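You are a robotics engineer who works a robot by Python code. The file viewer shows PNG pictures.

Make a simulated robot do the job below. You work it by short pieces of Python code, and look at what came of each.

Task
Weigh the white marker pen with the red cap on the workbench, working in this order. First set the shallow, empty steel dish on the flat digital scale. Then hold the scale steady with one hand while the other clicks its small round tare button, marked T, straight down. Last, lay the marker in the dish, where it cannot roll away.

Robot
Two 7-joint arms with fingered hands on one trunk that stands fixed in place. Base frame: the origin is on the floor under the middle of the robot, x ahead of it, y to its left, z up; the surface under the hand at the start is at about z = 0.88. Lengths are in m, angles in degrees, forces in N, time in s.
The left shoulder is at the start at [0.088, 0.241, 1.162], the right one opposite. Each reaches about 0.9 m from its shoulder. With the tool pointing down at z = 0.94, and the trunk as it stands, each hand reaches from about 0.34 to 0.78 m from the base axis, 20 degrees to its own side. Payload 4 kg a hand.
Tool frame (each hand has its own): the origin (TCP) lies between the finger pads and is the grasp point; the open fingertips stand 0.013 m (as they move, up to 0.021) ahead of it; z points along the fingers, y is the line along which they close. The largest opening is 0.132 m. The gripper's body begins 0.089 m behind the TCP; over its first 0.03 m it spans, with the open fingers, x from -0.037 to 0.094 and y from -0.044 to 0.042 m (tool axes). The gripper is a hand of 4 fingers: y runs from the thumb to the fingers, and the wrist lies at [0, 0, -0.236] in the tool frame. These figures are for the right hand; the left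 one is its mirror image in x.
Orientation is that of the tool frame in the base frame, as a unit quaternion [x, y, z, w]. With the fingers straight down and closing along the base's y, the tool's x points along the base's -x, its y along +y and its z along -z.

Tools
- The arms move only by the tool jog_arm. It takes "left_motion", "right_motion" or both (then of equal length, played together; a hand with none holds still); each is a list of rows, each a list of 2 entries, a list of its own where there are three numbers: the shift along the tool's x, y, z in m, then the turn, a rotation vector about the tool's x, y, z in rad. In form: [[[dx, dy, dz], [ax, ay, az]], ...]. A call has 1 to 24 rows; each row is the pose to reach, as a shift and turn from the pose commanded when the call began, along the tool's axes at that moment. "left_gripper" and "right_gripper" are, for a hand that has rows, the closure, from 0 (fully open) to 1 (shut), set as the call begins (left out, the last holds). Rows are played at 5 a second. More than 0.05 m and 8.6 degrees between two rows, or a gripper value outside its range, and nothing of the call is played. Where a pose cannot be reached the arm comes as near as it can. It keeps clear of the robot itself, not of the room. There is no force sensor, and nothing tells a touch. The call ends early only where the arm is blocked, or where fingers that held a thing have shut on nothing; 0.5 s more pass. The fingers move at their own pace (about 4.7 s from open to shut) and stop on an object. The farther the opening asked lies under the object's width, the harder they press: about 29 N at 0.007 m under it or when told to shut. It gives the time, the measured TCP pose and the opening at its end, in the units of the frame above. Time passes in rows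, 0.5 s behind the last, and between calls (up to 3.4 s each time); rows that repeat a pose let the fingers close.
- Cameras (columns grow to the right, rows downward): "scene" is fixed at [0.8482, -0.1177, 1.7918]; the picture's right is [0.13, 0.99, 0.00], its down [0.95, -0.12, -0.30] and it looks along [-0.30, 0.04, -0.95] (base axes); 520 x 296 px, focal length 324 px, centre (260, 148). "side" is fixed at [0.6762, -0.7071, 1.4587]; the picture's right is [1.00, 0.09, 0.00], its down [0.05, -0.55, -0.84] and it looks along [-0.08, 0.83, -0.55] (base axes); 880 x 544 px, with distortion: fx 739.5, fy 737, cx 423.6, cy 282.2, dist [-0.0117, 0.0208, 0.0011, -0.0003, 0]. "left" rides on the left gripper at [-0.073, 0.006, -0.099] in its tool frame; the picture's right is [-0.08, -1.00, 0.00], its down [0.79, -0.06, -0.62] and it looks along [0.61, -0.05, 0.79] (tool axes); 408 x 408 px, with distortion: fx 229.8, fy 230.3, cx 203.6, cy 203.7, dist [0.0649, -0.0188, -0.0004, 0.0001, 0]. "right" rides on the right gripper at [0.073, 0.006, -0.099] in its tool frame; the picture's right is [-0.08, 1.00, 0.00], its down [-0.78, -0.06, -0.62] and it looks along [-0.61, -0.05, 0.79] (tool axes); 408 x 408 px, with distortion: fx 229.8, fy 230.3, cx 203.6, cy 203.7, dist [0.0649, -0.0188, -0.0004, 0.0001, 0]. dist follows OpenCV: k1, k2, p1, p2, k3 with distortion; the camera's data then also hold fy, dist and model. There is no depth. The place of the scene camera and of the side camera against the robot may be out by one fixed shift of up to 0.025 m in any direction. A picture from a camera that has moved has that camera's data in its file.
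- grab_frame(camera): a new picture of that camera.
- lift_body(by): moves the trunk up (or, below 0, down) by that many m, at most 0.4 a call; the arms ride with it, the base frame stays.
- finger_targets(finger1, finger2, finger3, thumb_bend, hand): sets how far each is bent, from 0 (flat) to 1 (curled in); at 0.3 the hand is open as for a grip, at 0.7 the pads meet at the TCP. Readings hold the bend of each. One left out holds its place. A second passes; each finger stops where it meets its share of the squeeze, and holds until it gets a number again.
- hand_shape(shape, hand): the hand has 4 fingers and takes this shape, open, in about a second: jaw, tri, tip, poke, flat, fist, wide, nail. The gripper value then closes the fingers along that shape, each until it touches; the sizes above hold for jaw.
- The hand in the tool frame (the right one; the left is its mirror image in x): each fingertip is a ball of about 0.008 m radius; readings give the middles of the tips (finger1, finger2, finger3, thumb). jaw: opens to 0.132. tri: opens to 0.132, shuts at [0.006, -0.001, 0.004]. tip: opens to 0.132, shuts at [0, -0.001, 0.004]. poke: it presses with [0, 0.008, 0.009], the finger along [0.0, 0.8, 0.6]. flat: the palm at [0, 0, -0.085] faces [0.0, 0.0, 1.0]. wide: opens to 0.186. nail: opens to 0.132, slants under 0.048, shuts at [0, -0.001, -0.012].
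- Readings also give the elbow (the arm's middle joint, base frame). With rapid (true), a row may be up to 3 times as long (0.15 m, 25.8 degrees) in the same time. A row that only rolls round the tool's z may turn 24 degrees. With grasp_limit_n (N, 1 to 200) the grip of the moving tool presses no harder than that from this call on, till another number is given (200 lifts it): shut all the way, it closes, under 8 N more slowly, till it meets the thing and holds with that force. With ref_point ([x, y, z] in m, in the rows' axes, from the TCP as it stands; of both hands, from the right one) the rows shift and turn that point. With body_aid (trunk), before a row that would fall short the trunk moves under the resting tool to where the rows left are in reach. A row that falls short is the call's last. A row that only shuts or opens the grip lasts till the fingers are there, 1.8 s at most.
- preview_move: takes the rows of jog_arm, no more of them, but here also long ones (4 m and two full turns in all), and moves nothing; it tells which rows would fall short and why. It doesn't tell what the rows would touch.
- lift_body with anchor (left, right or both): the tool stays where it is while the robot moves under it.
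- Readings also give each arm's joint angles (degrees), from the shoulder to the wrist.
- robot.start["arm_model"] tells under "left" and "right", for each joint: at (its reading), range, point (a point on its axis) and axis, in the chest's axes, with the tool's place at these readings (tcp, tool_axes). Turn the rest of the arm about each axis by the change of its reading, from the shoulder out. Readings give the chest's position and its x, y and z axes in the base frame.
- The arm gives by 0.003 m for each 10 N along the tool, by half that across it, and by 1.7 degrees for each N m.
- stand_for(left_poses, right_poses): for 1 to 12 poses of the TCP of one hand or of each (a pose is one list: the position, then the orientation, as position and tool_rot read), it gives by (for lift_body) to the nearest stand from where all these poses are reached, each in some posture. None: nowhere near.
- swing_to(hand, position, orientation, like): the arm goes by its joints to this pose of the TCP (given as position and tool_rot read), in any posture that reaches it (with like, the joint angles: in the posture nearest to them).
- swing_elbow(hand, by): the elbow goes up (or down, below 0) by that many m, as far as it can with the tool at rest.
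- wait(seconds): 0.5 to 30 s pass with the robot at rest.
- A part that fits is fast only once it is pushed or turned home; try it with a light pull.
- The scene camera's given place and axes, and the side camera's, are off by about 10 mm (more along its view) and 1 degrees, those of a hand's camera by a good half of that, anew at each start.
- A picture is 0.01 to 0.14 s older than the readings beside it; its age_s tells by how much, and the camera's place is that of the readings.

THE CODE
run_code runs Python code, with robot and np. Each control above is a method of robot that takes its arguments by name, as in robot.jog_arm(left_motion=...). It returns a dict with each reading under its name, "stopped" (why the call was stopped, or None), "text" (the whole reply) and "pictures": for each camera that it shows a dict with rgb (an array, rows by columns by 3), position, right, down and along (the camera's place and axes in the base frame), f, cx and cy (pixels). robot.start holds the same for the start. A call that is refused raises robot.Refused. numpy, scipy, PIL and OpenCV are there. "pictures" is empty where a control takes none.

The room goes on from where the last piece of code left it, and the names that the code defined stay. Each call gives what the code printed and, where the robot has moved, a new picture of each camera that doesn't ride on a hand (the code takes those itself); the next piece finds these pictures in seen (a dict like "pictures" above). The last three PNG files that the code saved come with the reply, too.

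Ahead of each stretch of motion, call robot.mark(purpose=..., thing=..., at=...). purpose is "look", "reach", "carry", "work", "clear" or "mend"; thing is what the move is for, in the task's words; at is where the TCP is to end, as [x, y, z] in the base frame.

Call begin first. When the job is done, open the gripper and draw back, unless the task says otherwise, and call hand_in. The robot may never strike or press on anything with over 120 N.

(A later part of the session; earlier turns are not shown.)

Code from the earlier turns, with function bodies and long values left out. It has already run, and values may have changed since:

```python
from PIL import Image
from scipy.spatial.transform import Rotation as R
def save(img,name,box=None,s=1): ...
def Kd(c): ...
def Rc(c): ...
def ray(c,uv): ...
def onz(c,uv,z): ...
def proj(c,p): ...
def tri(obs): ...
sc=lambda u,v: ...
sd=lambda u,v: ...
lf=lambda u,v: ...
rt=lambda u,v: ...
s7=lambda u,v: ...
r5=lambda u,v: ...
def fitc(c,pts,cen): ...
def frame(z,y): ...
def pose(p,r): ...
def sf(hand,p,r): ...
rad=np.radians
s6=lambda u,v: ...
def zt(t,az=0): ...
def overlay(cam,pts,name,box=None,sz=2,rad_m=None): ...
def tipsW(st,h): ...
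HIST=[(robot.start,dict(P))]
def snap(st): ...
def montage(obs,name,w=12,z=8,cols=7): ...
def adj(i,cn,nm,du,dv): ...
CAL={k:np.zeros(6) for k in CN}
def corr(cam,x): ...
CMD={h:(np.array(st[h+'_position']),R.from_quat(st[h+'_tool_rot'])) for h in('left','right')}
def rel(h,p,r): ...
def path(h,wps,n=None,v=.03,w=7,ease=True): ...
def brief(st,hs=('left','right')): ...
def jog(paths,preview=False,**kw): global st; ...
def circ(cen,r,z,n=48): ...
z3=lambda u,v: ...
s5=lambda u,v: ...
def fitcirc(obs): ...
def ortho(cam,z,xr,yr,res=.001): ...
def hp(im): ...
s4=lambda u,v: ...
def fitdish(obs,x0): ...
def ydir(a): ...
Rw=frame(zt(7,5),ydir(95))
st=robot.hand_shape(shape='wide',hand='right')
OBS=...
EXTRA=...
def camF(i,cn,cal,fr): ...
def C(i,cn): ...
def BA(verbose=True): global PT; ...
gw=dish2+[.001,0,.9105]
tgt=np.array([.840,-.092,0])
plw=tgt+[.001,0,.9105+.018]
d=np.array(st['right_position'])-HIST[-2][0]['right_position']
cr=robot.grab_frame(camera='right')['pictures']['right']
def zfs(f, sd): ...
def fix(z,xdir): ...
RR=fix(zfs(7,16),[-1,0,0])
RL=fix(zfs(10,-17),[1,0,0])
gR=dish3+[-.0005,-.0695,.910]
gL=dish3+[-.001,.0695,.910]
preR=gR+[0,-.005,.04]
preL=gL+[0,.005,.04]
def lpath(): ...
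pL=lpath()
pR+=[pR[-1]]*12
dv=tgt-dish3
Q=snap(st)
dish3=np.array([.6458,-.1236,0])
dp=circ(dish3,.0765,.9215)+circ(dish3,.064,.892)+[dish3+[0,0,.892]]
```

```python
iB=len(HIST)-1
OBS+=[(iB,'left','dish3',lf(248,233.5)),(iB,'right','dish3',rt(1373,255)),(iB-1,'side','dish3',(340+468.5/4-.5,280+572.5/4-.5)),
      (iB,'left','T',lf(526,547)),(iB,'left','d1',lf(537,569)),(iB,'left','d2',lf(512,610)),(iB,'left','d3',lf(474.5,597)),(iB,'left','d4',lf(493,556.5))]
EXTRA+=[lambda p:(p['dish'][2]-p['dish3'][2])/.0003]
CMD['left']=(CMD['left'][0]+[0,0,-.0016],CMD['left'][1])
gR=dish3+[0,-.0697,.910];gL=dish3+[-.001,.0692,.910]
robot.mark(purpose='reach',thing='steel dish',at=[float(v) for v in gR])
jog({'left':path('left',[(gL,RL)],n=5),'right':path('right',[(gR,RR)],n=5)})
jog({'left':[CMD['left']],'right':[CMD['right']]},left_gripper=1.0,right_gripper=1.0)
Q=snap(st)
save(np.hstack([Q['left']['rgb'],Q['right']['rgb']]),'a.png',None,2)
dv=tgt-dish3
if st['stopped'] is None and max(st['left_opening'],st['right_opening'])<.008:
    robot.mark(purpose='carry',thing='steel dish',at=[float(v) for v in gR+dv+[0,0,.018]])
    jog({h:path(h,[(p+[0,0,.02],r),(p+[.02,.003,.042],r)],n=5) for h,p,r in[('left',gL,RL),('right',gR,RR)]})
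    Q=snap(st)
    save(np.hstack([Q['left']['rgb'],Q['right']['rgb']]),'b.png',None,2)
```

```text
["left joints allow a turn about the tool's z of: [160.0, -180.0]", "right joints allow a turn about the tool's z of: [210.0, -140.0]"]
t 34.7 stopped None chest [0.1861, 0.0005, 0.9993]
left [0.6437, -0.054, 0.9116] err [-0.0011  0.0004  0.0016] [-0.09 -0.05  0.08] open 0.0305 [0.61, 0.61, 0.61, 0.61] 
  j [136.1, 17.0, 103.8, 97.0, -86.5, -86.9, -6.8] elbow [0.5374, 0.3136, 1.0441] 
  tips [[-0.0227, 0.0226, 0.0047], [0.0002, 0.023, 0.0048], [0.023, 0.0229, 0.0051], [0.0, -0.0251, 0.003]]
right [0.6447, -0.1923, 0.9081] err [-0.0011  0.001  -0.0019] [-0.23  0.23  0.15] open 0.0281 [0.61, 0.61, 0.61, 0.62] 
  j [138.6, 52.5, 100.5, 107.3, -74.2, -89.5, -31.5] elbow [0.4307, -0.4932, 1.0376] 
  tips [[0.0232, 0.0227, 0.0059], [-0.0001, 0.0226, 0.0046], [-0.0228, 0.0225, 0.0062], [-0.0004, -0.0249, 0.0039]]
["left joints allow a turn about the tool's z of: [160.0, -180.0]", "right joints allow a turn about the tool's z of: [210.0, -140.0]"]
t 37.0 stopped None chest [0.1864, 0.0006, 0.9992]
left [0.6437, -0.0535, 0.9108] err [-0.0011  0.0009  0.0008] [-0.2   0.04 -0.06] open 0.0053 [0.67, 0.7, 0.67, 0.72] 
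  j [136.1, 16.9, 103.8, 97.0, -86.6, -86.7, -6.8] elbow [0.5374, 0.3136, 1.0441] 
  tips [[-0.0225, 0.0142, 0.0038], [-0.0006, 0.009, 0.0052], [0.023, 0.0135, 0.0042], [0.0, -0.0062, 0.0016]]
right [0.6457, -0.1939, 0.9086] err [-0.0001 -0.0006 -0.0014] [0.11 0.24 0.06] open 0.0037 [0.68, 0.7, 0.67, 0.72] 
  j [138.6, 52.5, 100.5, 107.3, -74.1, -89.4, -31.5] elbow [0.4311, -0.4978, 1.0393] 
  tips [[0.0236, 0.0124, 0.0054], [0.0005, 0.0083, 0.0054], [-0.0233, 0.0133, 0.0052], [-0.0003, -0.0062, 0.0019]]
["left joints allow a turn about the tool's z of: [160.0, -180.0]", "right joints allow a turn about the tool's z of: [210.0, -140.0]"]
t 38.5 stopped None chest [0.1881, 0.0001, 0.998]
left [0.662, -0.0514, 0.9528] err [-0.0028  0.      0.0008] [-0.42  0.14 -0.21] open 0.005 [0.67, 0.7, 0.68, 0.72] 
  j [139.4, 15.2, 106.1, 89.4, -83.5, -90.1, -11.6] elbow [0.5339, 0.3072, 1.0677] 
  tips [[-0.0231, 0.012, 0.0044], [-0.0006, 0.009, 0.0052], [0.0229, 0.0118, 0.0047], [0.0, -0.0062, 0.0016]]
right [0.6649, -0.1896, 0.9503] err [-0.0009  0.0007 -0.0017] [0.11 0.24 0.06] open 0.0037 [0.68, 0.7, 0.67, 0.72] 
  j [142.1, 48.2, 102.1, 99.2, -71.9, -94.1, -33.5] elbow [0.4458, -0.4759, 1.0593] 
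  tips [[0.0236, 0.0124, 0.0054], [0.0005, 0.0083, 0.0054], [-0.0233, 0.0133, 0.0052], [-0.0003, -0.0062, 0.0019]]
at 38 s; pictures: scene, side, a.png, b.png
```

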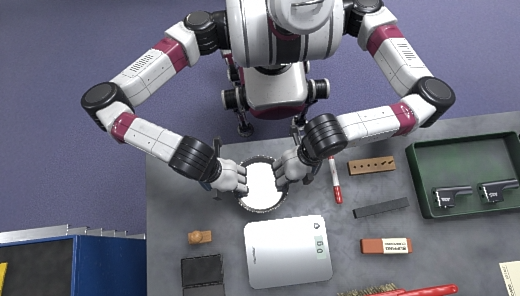

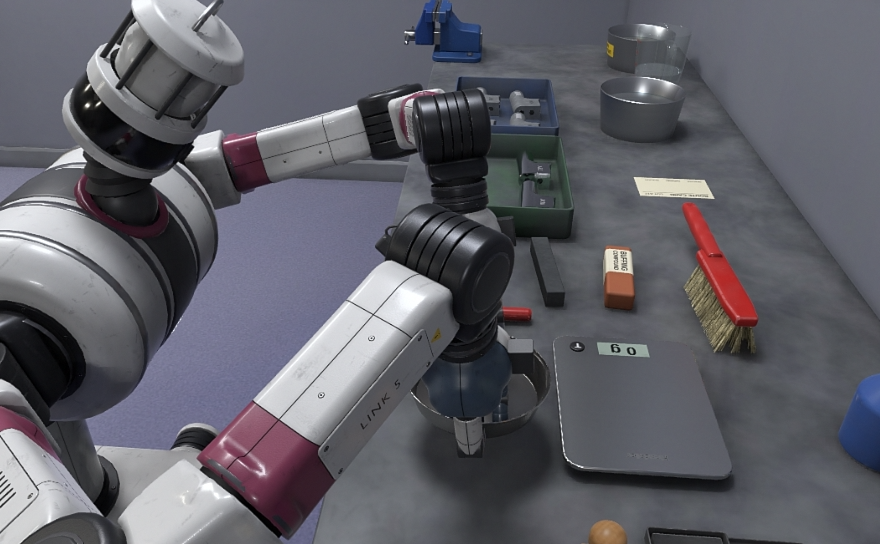

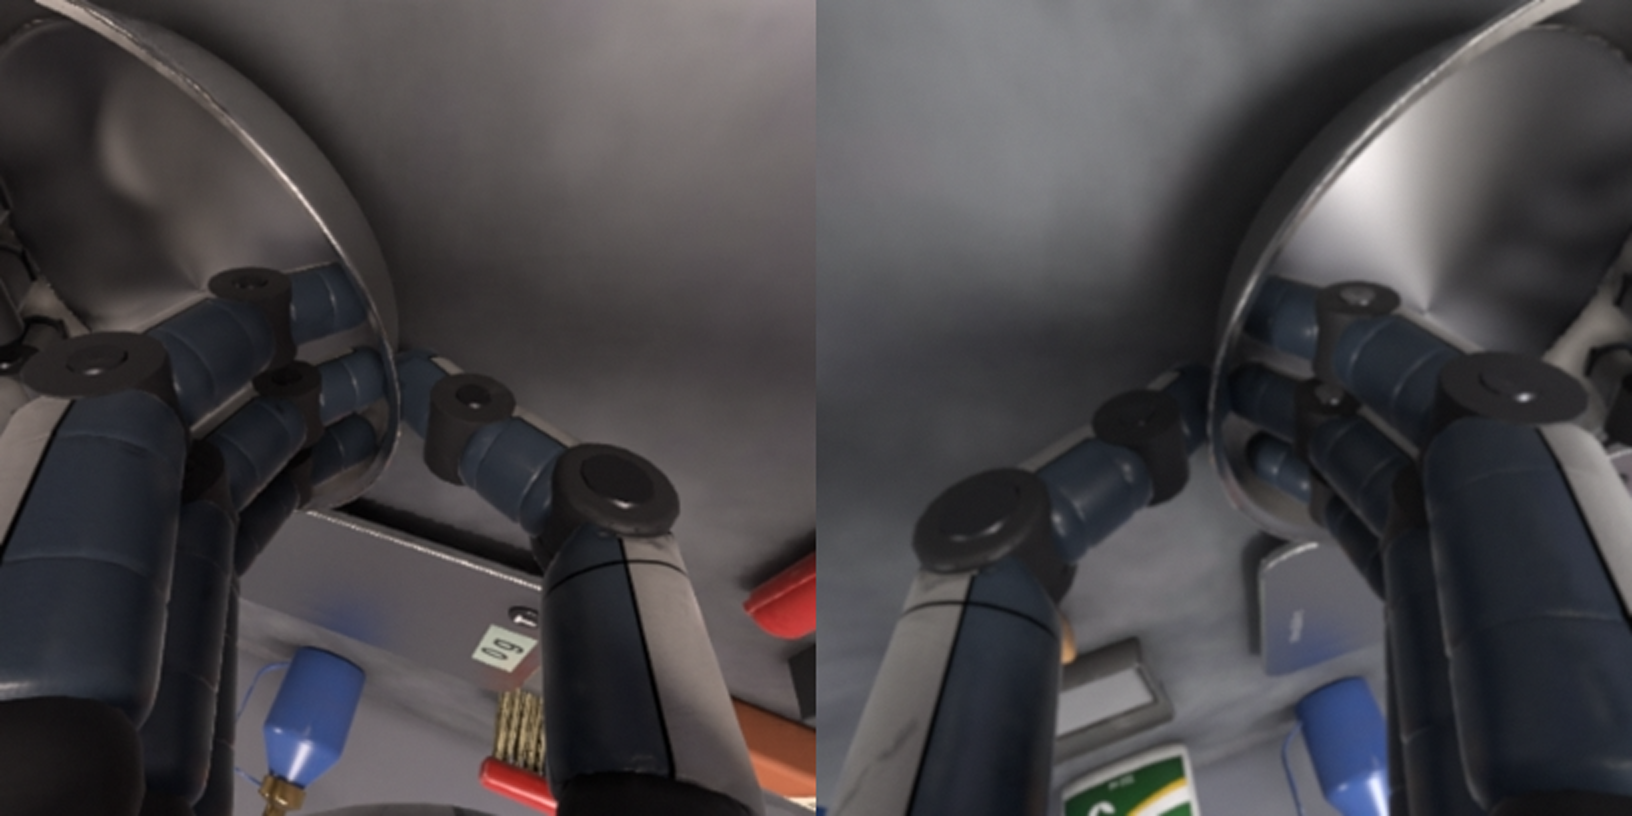

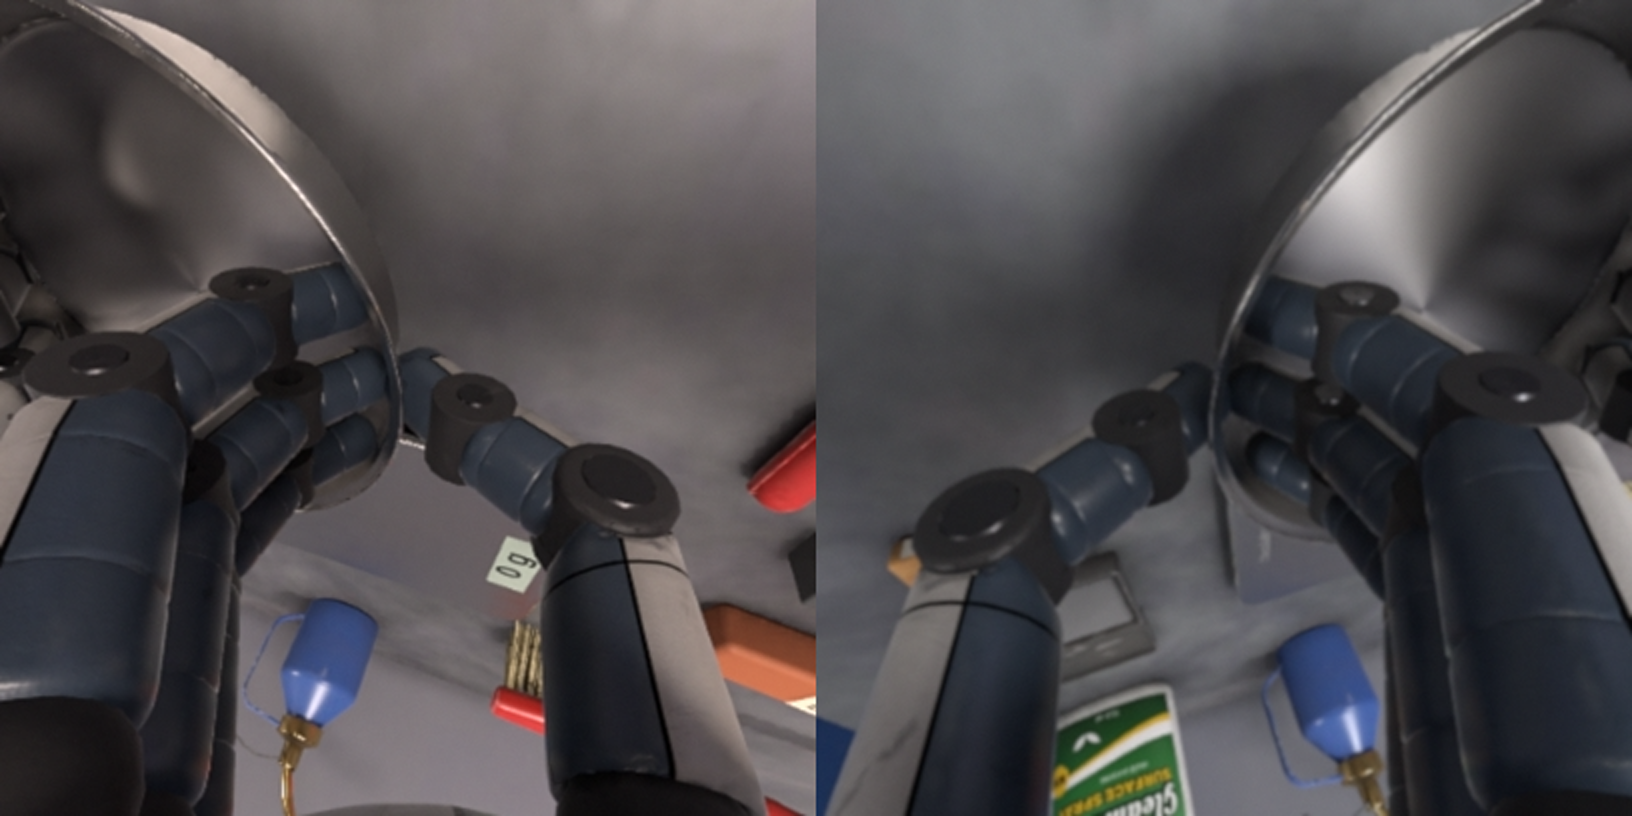

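```python
BA(False)
tgt=np.array([.840,-.086,0]);dv=tgt-dish3
robot.mark(purpose='carry',thing='steel dish',at=[float(v) for v in gR+dv+[0,0,.018]])
pp={h:path(h,[(p+dv*.9+[0,0,.042],r),(p+dv+[0,0,.031],r)],n=10)+[(p+dv+[0,0,.025],r),(p+dv+[0,0,.0215],r)] for h,p,r in[('left',gL,RL),('right',gR,RR)]}
jog(pp)
Q=snap(st)
Image.fromarray(np.hstack([overlay(C(-1,h),[PT[k] for k in('T','d1','d2','d3','d4')],None,None,2) for h in('left','right')])).save('a.png')
save(Q['side']['rgb'],'b.png',(530,290,760,500),4)
```

```text
scene [-0.0155 -0.0151 -0.0047] [ 0.1504 -0.891  -0.3705]
side [-0.0174  0.0027 -0.0052] [0.2106 0.2497 0.1305]
left [0.0002 0.0024 0.0026] [-0.1835  0.5049  0.8536]
right [ 0.0013 -0.001   0.0045] [ 0.1865 -0.1715 -0.4095]
T [0.7859 0.0148 0.9003] [0.0011 0.001  0.0012]
cap [0.7336 0.0899 0.8909] [0.0011 0.0015 0.0014]
d1 [0.8106 0.0268 0.8988] [0.0012 0.0011 0.0012]
d2 [0.8717 0.0269 0.8991] [0.0014 0.0013 0.0012]
d3 [0.8712 0.0017 0.8992] [0.0014 0.0013 0.0012]
d4 [0.8107 0.0019 0.8988] [0.0012 0.0011 0.0012]
dish [ 0.6357 -0.1161  0.8923] [0.0007 0.0007 0.0009]
dish2 [ 0.6405 -0.1238  0.8923] [0.0007 0.0008 0.0009]
dish3 [ 0.645  -0.1242  0.8925] [0.0006 0.0007 0.0009]
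knob [ 0.779  -0.3029  0.9418] [0.0012 0.0011 0.0014]
tail [0.5965 0.0904 0.8896] [0.0008 0.0008 0.0012]
tc [ 0.5173 -0.4493  0.8809] [0.0015 0.0019 0.0013]
["left joints allow a turn about the tool's z of: [120.0, -220.0]", "right joints allow a turn about the tool's z of: [230.0, -110.0]"]
t 41.4 stopped None chest [0.1872, -0.0001, 0.9986]
left [0.8363, -0.0182, 0.9311] err [-0.0027 -0.0014 -0.0004] [-0.2   0.04 -0.06] open 0.0042 [0.67, 0.7, 0.68, 0.72] 
  j [139.3, -0.1, 101.3, 36.1, -84.2, -88.3, -50.4] elbow [0.5362, 0.2113, 1.0674] 
  tips [[-0.0231, 0.012, 0.0044], [-0.0001, 0.0076, 0.0043], [0.0229, 0.0118, 0.0047], [0.0, -0.0062, 0.0016]]
right [0.8391, -0.1556, 0.9288] err [-0.0009  0.0001 -0.0027] [ 0.15  0.06 -0.31] open 0.0034 [0.68, 0.7, 0.68, 0.71] 
  j [139.7, 20.0, 97.8, 46.2, -78.7, -93.2, -59.8] elbow [0.5269, -0.3276, 1.0646] 
  tips [[0.022, 0.0116, 0.0045], [0.0005, 0.0083, 0.0054], [-0.0235, 0.0123, 0.0042], [0.0004, -0.0073, 0.0021]]
at 41 s; pictures: scene, side, a.png, b.png
```

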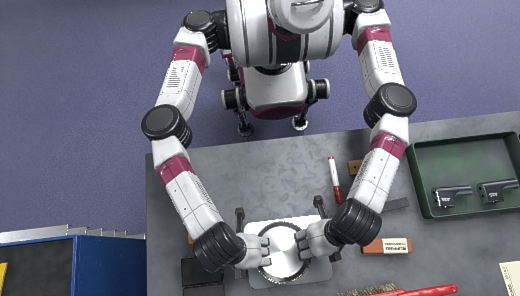

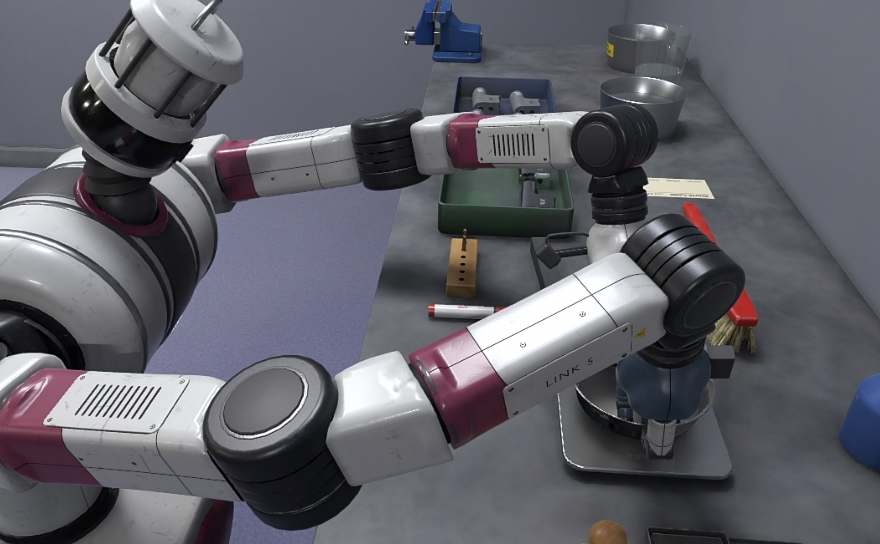

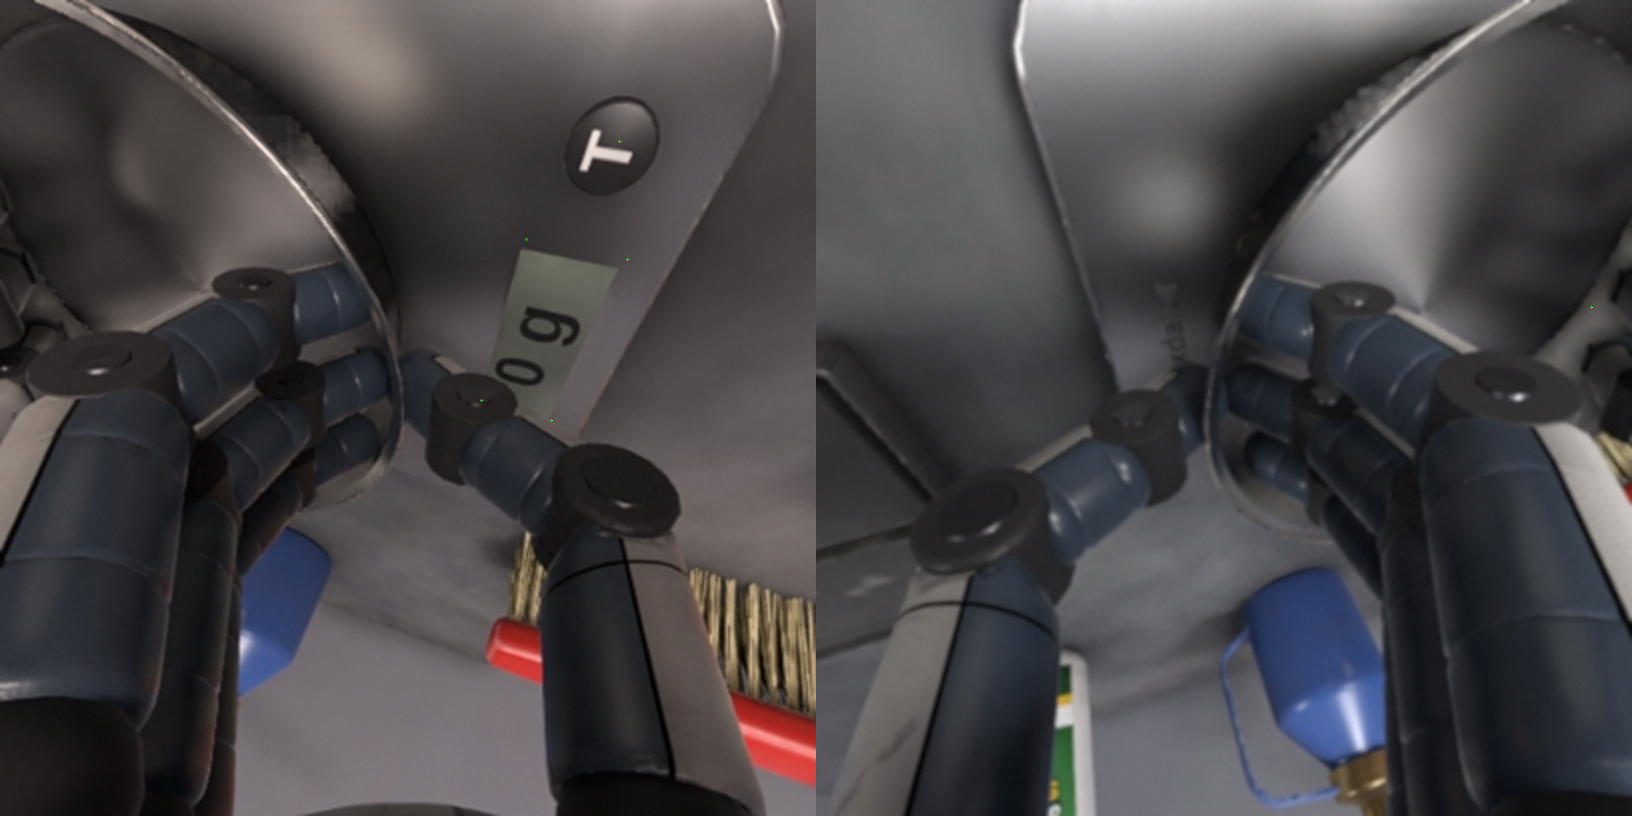

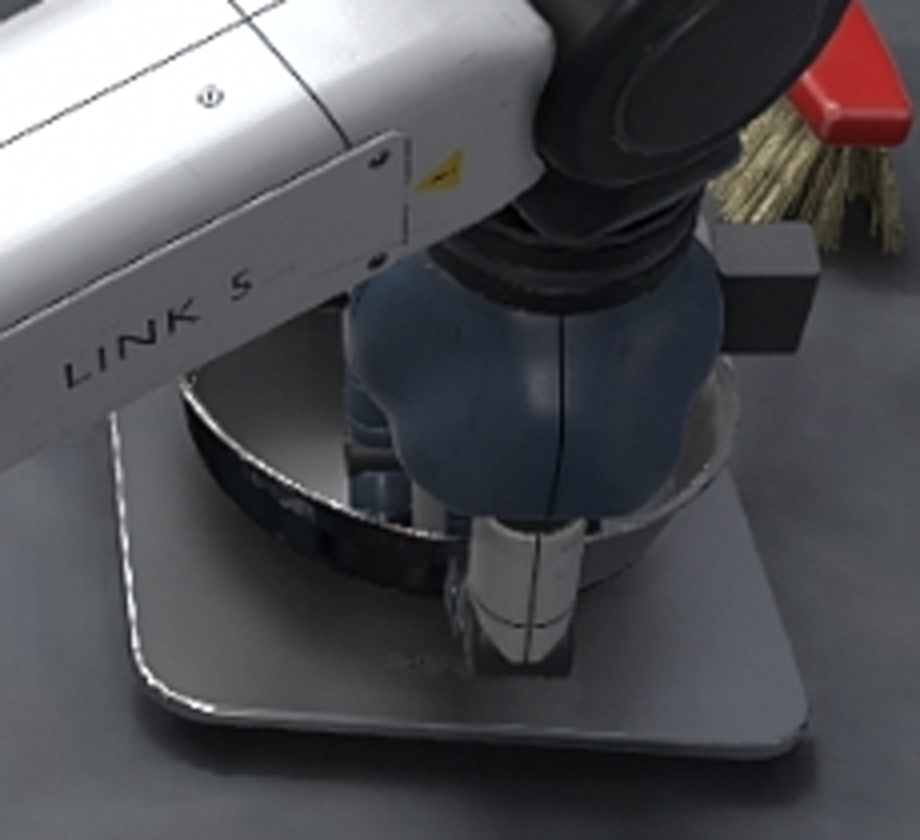

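```python
iC=len(HIST)-1
OBS+=[(iC,'left','T',lf(612.5,146.5)),(iC,'left','d1',lf(618,267)),(iC,'left','d4',lf(521,248))]
BA(False)
jog({h:[(p+dv+[0,0,.0195],r),(p+dv+[0,0,.0178],r)] for h,p,r in[('left',gL,RL),('right',gR,RR)]})
Q=snap(st)
Image.fromarray(np.hstack([overlay(C(-1,h),[PT[k] for k in('T','d1','d2','d3','d4')],None,None,2) for h in('left','right')])).save('a.png')
```

```text
scene [-0.0154 -0.0156 -0.0056] [ 0.1056 -0.8984 -0.3249]
side [-0.0183  0.0027 -0.0068] [0.2124 0.3238 0.1056]
left [0.0011 0.0022 0.002 ] [-0.1964  0.354   0.8363]
right [ 0.0014 -0.0011  0.0043] [ 0.1311 -0.232  -0.3858]
T [0.7861 0.0146 0.9005] [0.0008 0.0008 0.0011]
cap [0.7342 0.0899 0.8911] [0.0009 0.0014 0.0014]
d1 [0.8116 0.0265 0.899 ] [0.0009 0.0009 0.0011]
d2 [0.8724 0.0266 0.8994] [0.0011 0.001  0.0012]
d3 [0.872  0.0015 0.8995] [0.0012 0.001  0.0012]
d4 [0.8118 0.0019 0.899 ] [0.0009 0.0008 0.0011]
dish [ 0.6359 -0.1163  0.8922] [0.0006 0.0007 0.0008]
dish2 [ 0.6408 -0.1239  0.8922] [0.0007 0.0008 0.0008]
dish3 [ 0.6452 -0.1243  0.8923] [0.0006 0.0007 0.0008]
knob [ 0.7794 -0.3034  0.9417] [0.0011 0.0011 0.0014]
tail [0.5969 0.0903 0.8897] [0.0007 0.0008 0.0012]
tc [ 0.5172 -0.4496  0.8811] [0.0014 0.0018 0.0013]
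["left joints allow a turn about the tool's z of: [120.0, -220.0]", "right joints allow a turn about the tool's z of: [230.0, -110.0]"]
t 42.1 stopped None chest [0.1869, -0.0001, 0.9988]
left [0.8368, -0.0186, 0.9286] err [-0.0022 -0.0018  0.0008] [-0.21 -0.05  0.07] open 0.0047 [0.68, 0.7, 0.68, 0.72] 
  j [139.0, 0.3, 101.1, 37.1, -84.2, -87.8, -49.9] elbow [0.5392, 0.2155, 1.0642] 
  tips [[-0.0231, 0.012, 0.0044], [-0.0001, 0.0076, 0.0043], [0.0231, 0.0109, 0.0042], [0.0, -0.0062, 0.0016]]
right [0.8395, -0.1534, 0.9268] err [-0.0005  0.0023 -0.001 ] [ 0.15  0.06 -0.31] open 0.0034 [0.69, 0.7, 0.68, 0.71] 
  j [139.4, 20.0, 97.7, 46.2, -78.7, -92.9, -60.0] elbow [0.5251, -0.3295, 1.06] 
  tips [[0.022, 0.0116, 0.0045], [0.0005, 0.0083, 0.0054], [-0.0235, 0.0123, 0.0042], [0.0004, -0.0073, 0.0021]]
at 42 s; pictures: scene, side, a.png
```

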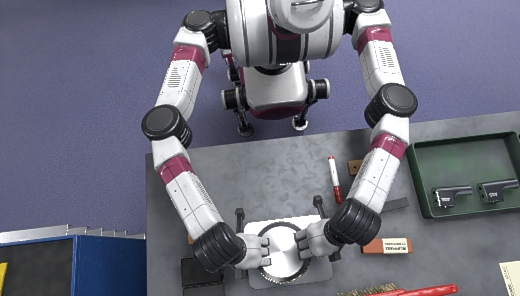

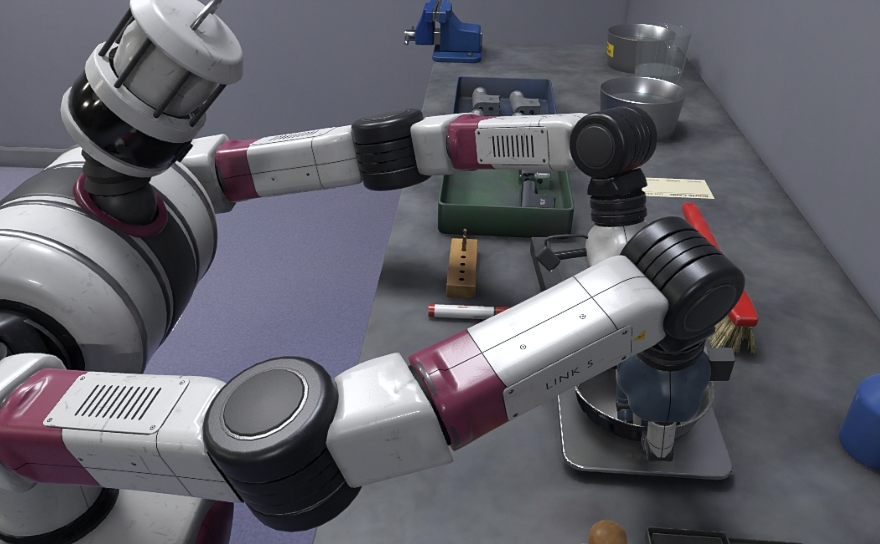

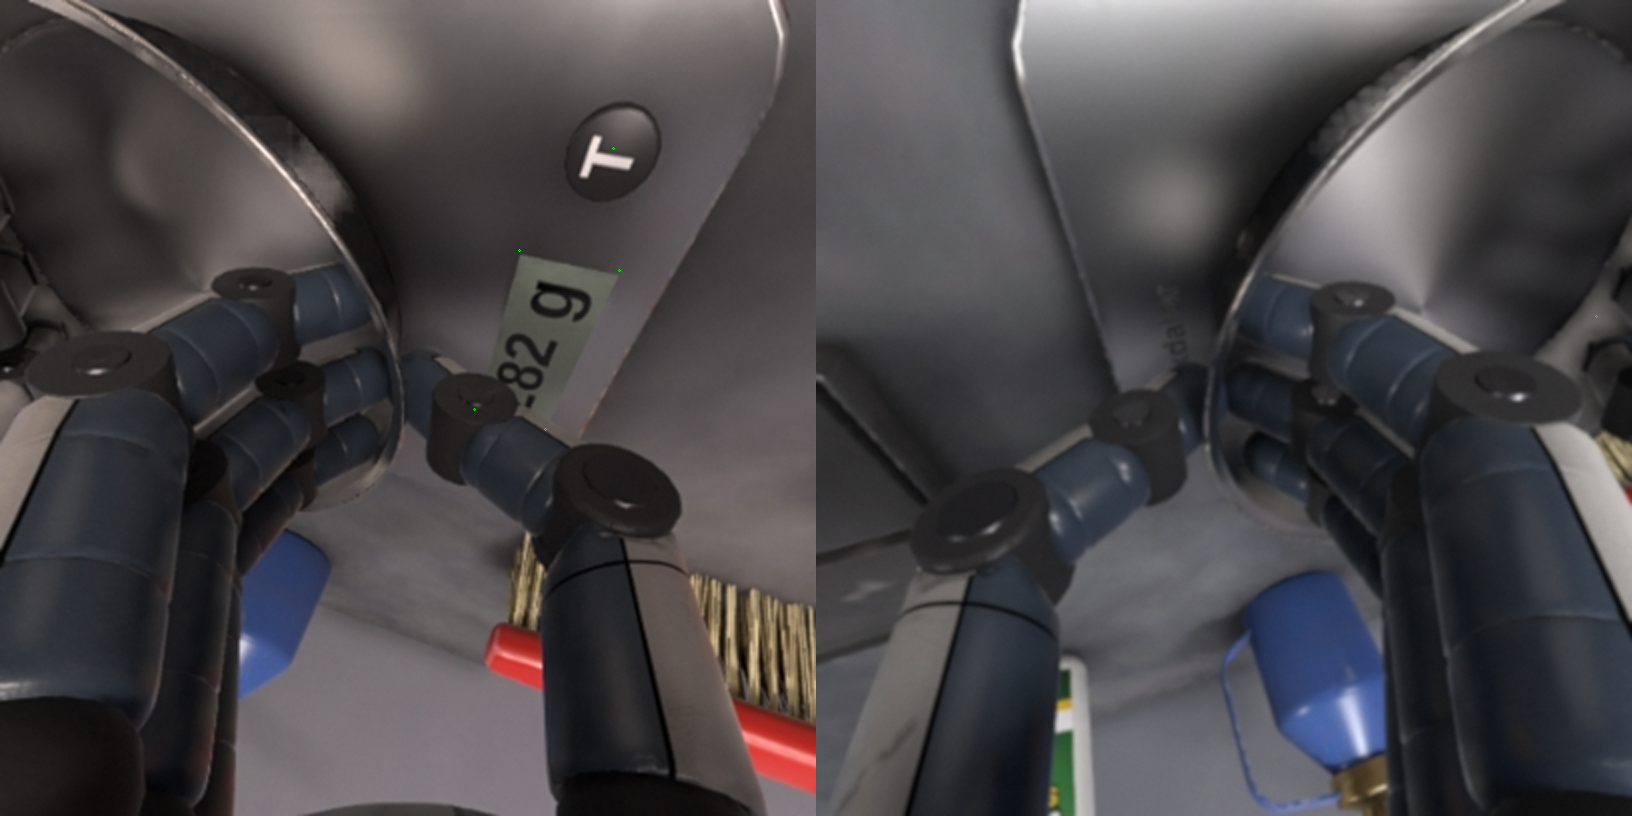

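```python
robot.mark(purpose='clear',thing='steel dish',at=[.825,-.168,.972])
jog({'left':[CMD['left']],'right':[CMD['right']]},left_gripper=0.83,right_gripper=0.88)
pL0,pR0=CMD['left'][0],CMD['right'][0]
jog({'left':path('left',[(pL0+[0,.009,.032],RL),(pL0+[-.014,.018,.046],RL)],n=5),'right':path('right',[(pR0+[0,-.009,.032],RR),(pR0+[-.012,-.013,.044],RR)],n=5)})
Q=snap(st)
Image.fromarray(np.hstack([overlay(C(-1,h),[PT[k] for k in('T','d1','d2','d3','d4')],None,None,2) for h in('left','right')])).save('a.png')
save(Q['side']['rgb'],'b.png',(530,290,760,500),4)
```

```text
["left joints allow a turn about the tool's z of: [120.0, -220.0]", "right joints allow a turn about the tool's z of: [230.0, -110.0]"]
t 43.3 stopped None chest [0.187, -0.0001, 0.9987]
left [0.8371, -0.0172, 0.9276] err [-0.0019 -0.0004 -0.0002] [-0.21 -0.05  0.07] open 0.0225 [0.62, 0.64, 0.63, 0.63] 
  j [139.0, 0.3, 101.0, 37.1, -84.2, -87.9, -49.9] elbow [0.5355, 0.2146, 1.0626] 
  tips [[-0.0232, 0.0208, 0.0048], [-0.0002, 0.0195, 0.0053], [0.0234, 0.0205, 0.005], [-0.0003, -0.0198, 0.0038]]
right [0.8397, -0.1533, 0.9249] err [-0.0003  0.0024 -0.0029] [ 0.14  0.02 -0.09] open 0.0238 [0.63, 0.63, 0.63, 0.63] 
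  j [139.4, 19.9, 97.6, 46.3, -78.7, -92.9, -59.8] elbow [0.5278, -0.3305, 1.0627] 
  tips [[0.0229, 0.0198, 0.0052], [-0.0001, 0.0188, 0.0049], [-0.0225, 0.019, 0.0047], [0.0, -0.0201, 0.0033]]
["left joints allow a turn about the tool's z of: [120.0, -220.0]", "right joints allow a turn about the tool's z of: [230.0, -110.0]"]
t 44.9 stopped None chest [0.187, -0.0, 0.9986]
left [0.8242, 0.0011, 0.974] err [-0.0008 -0.0001  0.0002] [-0.21 -0.05  0.07] open 0.0229 [0.63, 0.63, 0.63, 0.63] 
  j [142.1, 3.0, 104.5, 39.8, -84.8, -92.8, -48.6] elbow [0.5328, 0.2285, 1.0833] 
  tips [[-0.0225, 0.019, 0.0052], [-0.0002, 0.0195, 0.0053], [0.0233, 0.0192, 0.0053], [-0.0003, -0.0198, 0.0038]]
right [0.8264, -0.1663, 0.9711] err [-0.0016  0.0024 -0.0007] [ 0.14  0.02 -0.09] open 0.0239 [0.63, 0.63, 0.63, 0.63] 
  j [143.9, 20.9, 97.2, 45.7, -76.5, -96.8, -60.0] elbow [0.5184, -0.3359, 1.0853] 
  tips [[0.0229, 0.0198, 0.0052], [-0.0001, 0.0188, 0.0049], [-0.0225, 0.019, 0.0047], [0.0, -0.0201, 0.0033]]
at 45 s; pictures: scene, side, a.png, b.png
```

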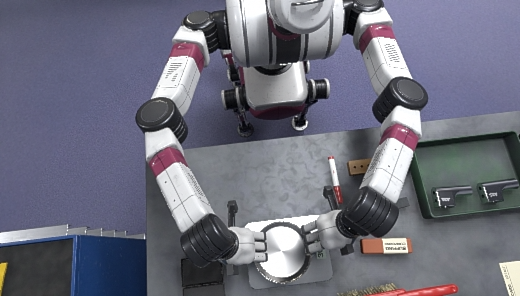

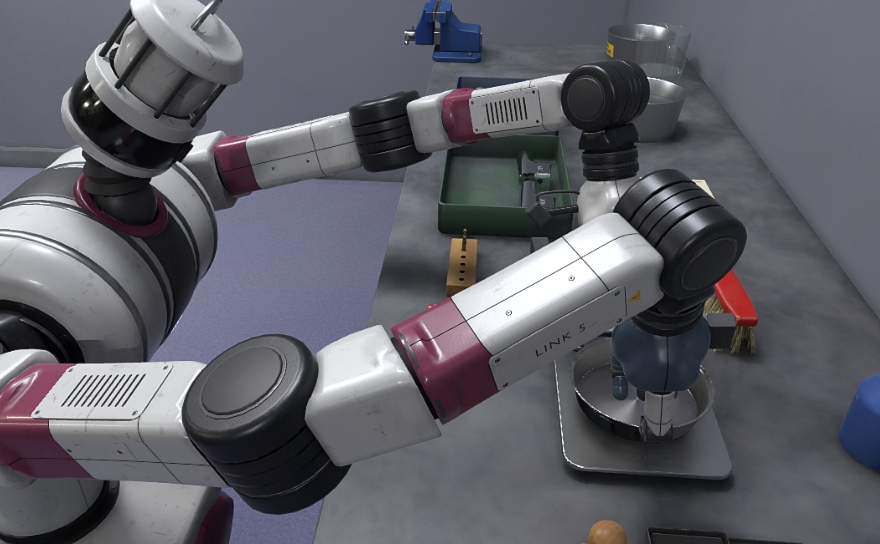

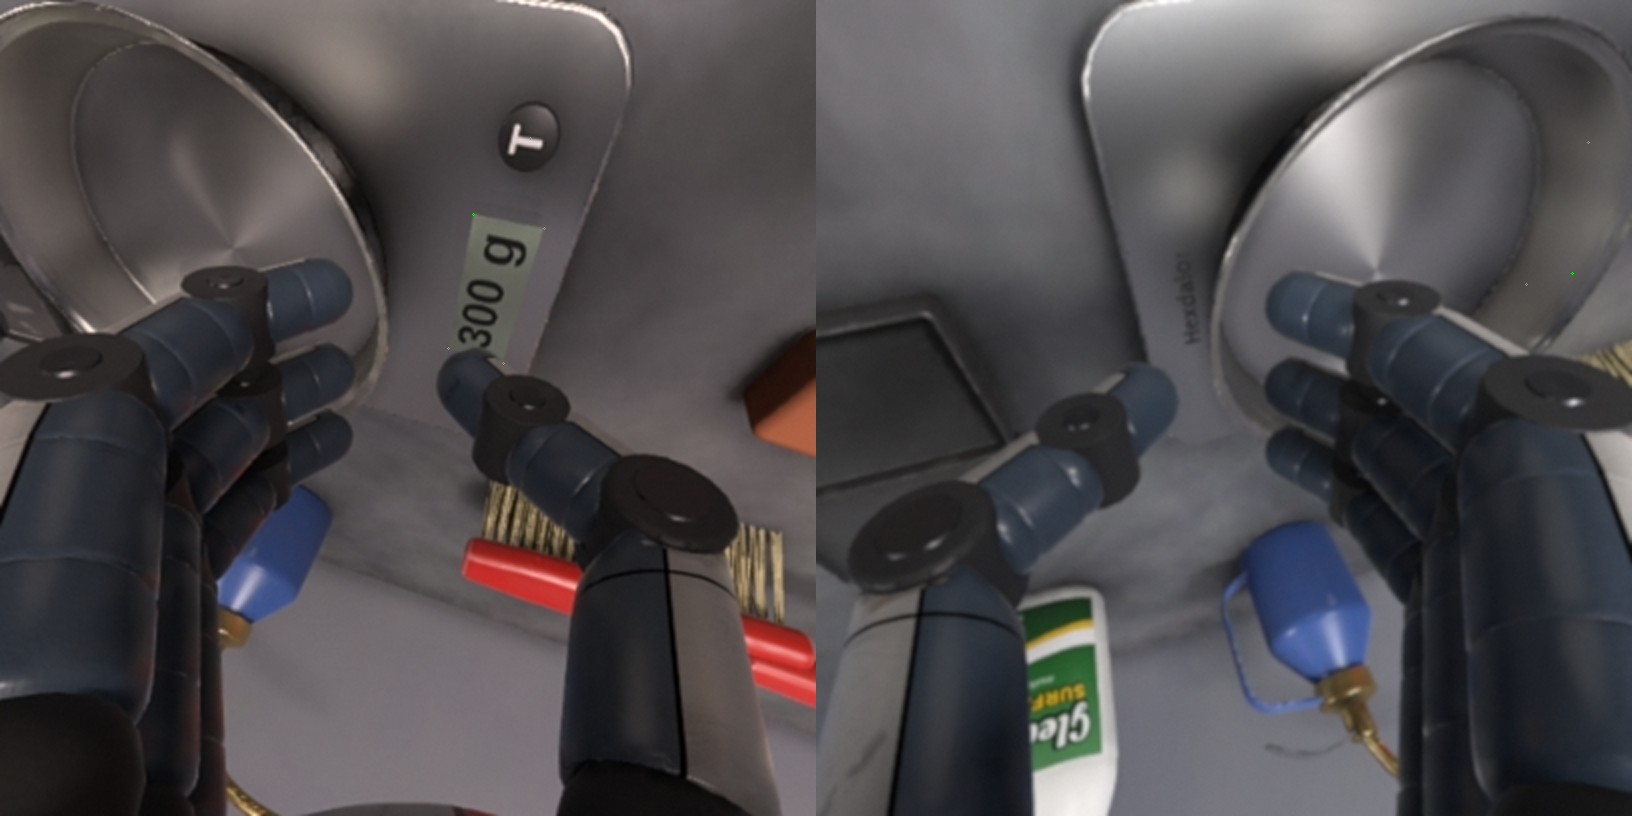

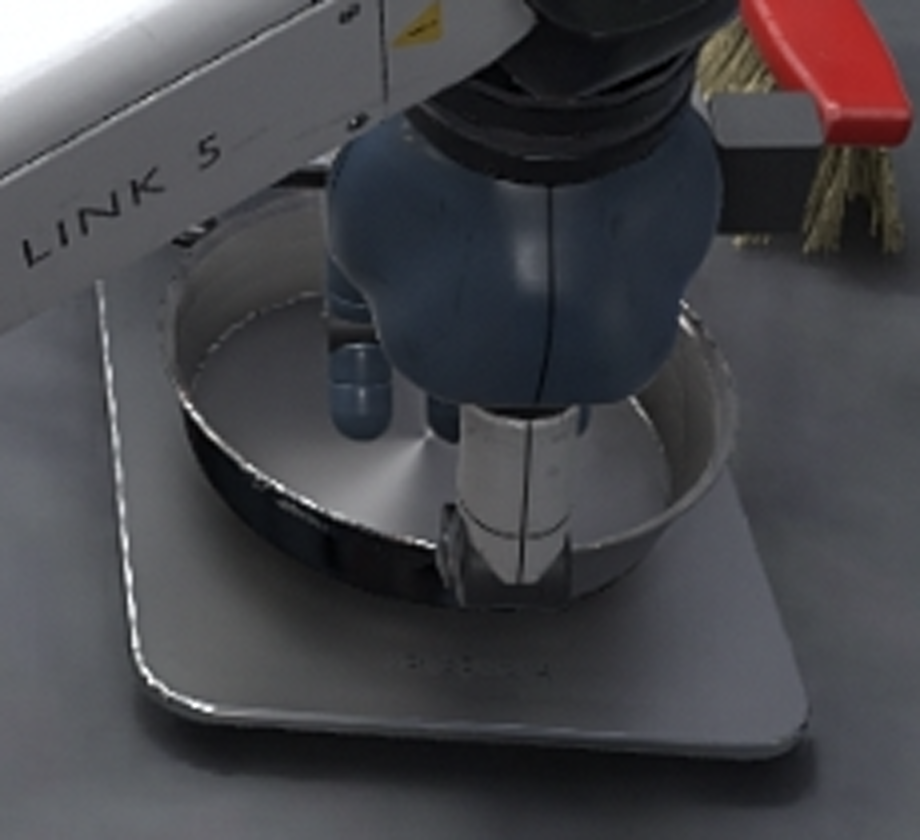

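```python
iD=len(HIST)-1
OBS+=[(iD,'left','T',lf(529.5,137)),(iD,'left','d1',lf(544,228)),(iD,'left','d4',lf(473.5,214)),(iD,'left','dish4',lf(235,248)),(iD,'right','dish4',rt(1377,273)),(iD,'side','dish4',(530+429.5/4-.5,290+434.5/4-.5))]
BA(False)
for p in [(1087,110),(1110,220),(1140,340),(1085,70),(1095,35),(1125,5)]: print(onz(C(iD,'right'),rt(*p),.8985))
robot.mark(purpose='reach',thing='tare button',at=[.786,.015,.915])
st=robot.hand_shape(shape='poke',hand='left');brief(st,['left'])
Q=snap(st)
overlay(C(-1,'left'),list(tipsW(st,'left')),'a.png',None,3,rad_m=.008)
save(Q['scene']['rgb'],'b.png',(200,170,400,296),6)
```

```text
scene [-0.0162 -0.0155 -0.0043] [ 0.1321 -0.8394 -0.3387]
side [-0.0186  0.0034 -0.0044] [0.2679 0.3387 0.113 ]
left [0.0012 0.002  0.0018] [-0.2752  0.38    0.7364]
right [ 0.0013 -0.001   0.0046] [ 0.1429 -0.163  -0.3465]
T [0.7855 0.0146 0.9008] [0.0007 0.0007 0.001 ]
cap [0.7338 0.0898 0.8914] [0.0008 0.0014 0.0014]
d1 [0.8111 0.0266 0.8993] [0.0008 0.0007 0.001 ]
d2 [0.8717 0.0267 0.8997] [0.001  0.0009 0.0011]
d3 [0.8712 0.0016 0.8998] [0.001  0.0009 0.0011]
d4 [0.8113 0.0021 0.8993] [0.0007 0.0007 0.001 ]
dish [ 0.6358 -0.1161  0.8926] [0.0006 0.0007 0.0008]
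dish2 [ 0.6406 -0.1237  0.8926] [0.0006 0.0007 0.0008]
dish3 [ 0.645  -0.1242  0.8928] [0.0006 0.0007 0.0008]
dish4 [ 0.8397 -0.0883  0.9115] [0.0008 0.0007 0.0009]
knob [ 0.7786 -0.3029  0.9421] [0.001  0.001  0.0013]
tail [0.5968 0.0904 0.8901] [0.0007 0.0007 0.0012]
tc [ 0.5172 -0.4488  0.8814] [0.0013 0.0018 0.0013]
[ 0.7751 -0.1823  0.8985]
[ 0.8053 -0.1838  0.8985]
[ 0.8537 -0.1841  0.8985]
[ 0.7664 -0.1802  0.8985]
[ 0.7597 -0.1756  0.8985]
[ 0.7549 -0.1665  0.8985]
t 46.5 stopped None chest [0.187, -0.0001, 0.9986]
left [0.8242, 0.001, 0.974] err [-0.0008 -0.0002  0.0002] [-0.21 -0.05  0.07] open 0.0 [0.8, 0.78, 0.8, 0.91] 
  j [142.1, 2.9, 104.5, 39.7, -84.8, -92.8, -48.7] elbow [0.5354, 0.2278, 1.0829] 
  tips [[-0.0235, 0.0089, -0.0305], [-0.0001, 0.0134, -0.0305], [0.0227, 0.0086, -0.0306], [0.0001, 0.0036, 0.0005]]
at 47 s; pictures: scene, side, a.png, b.png
```

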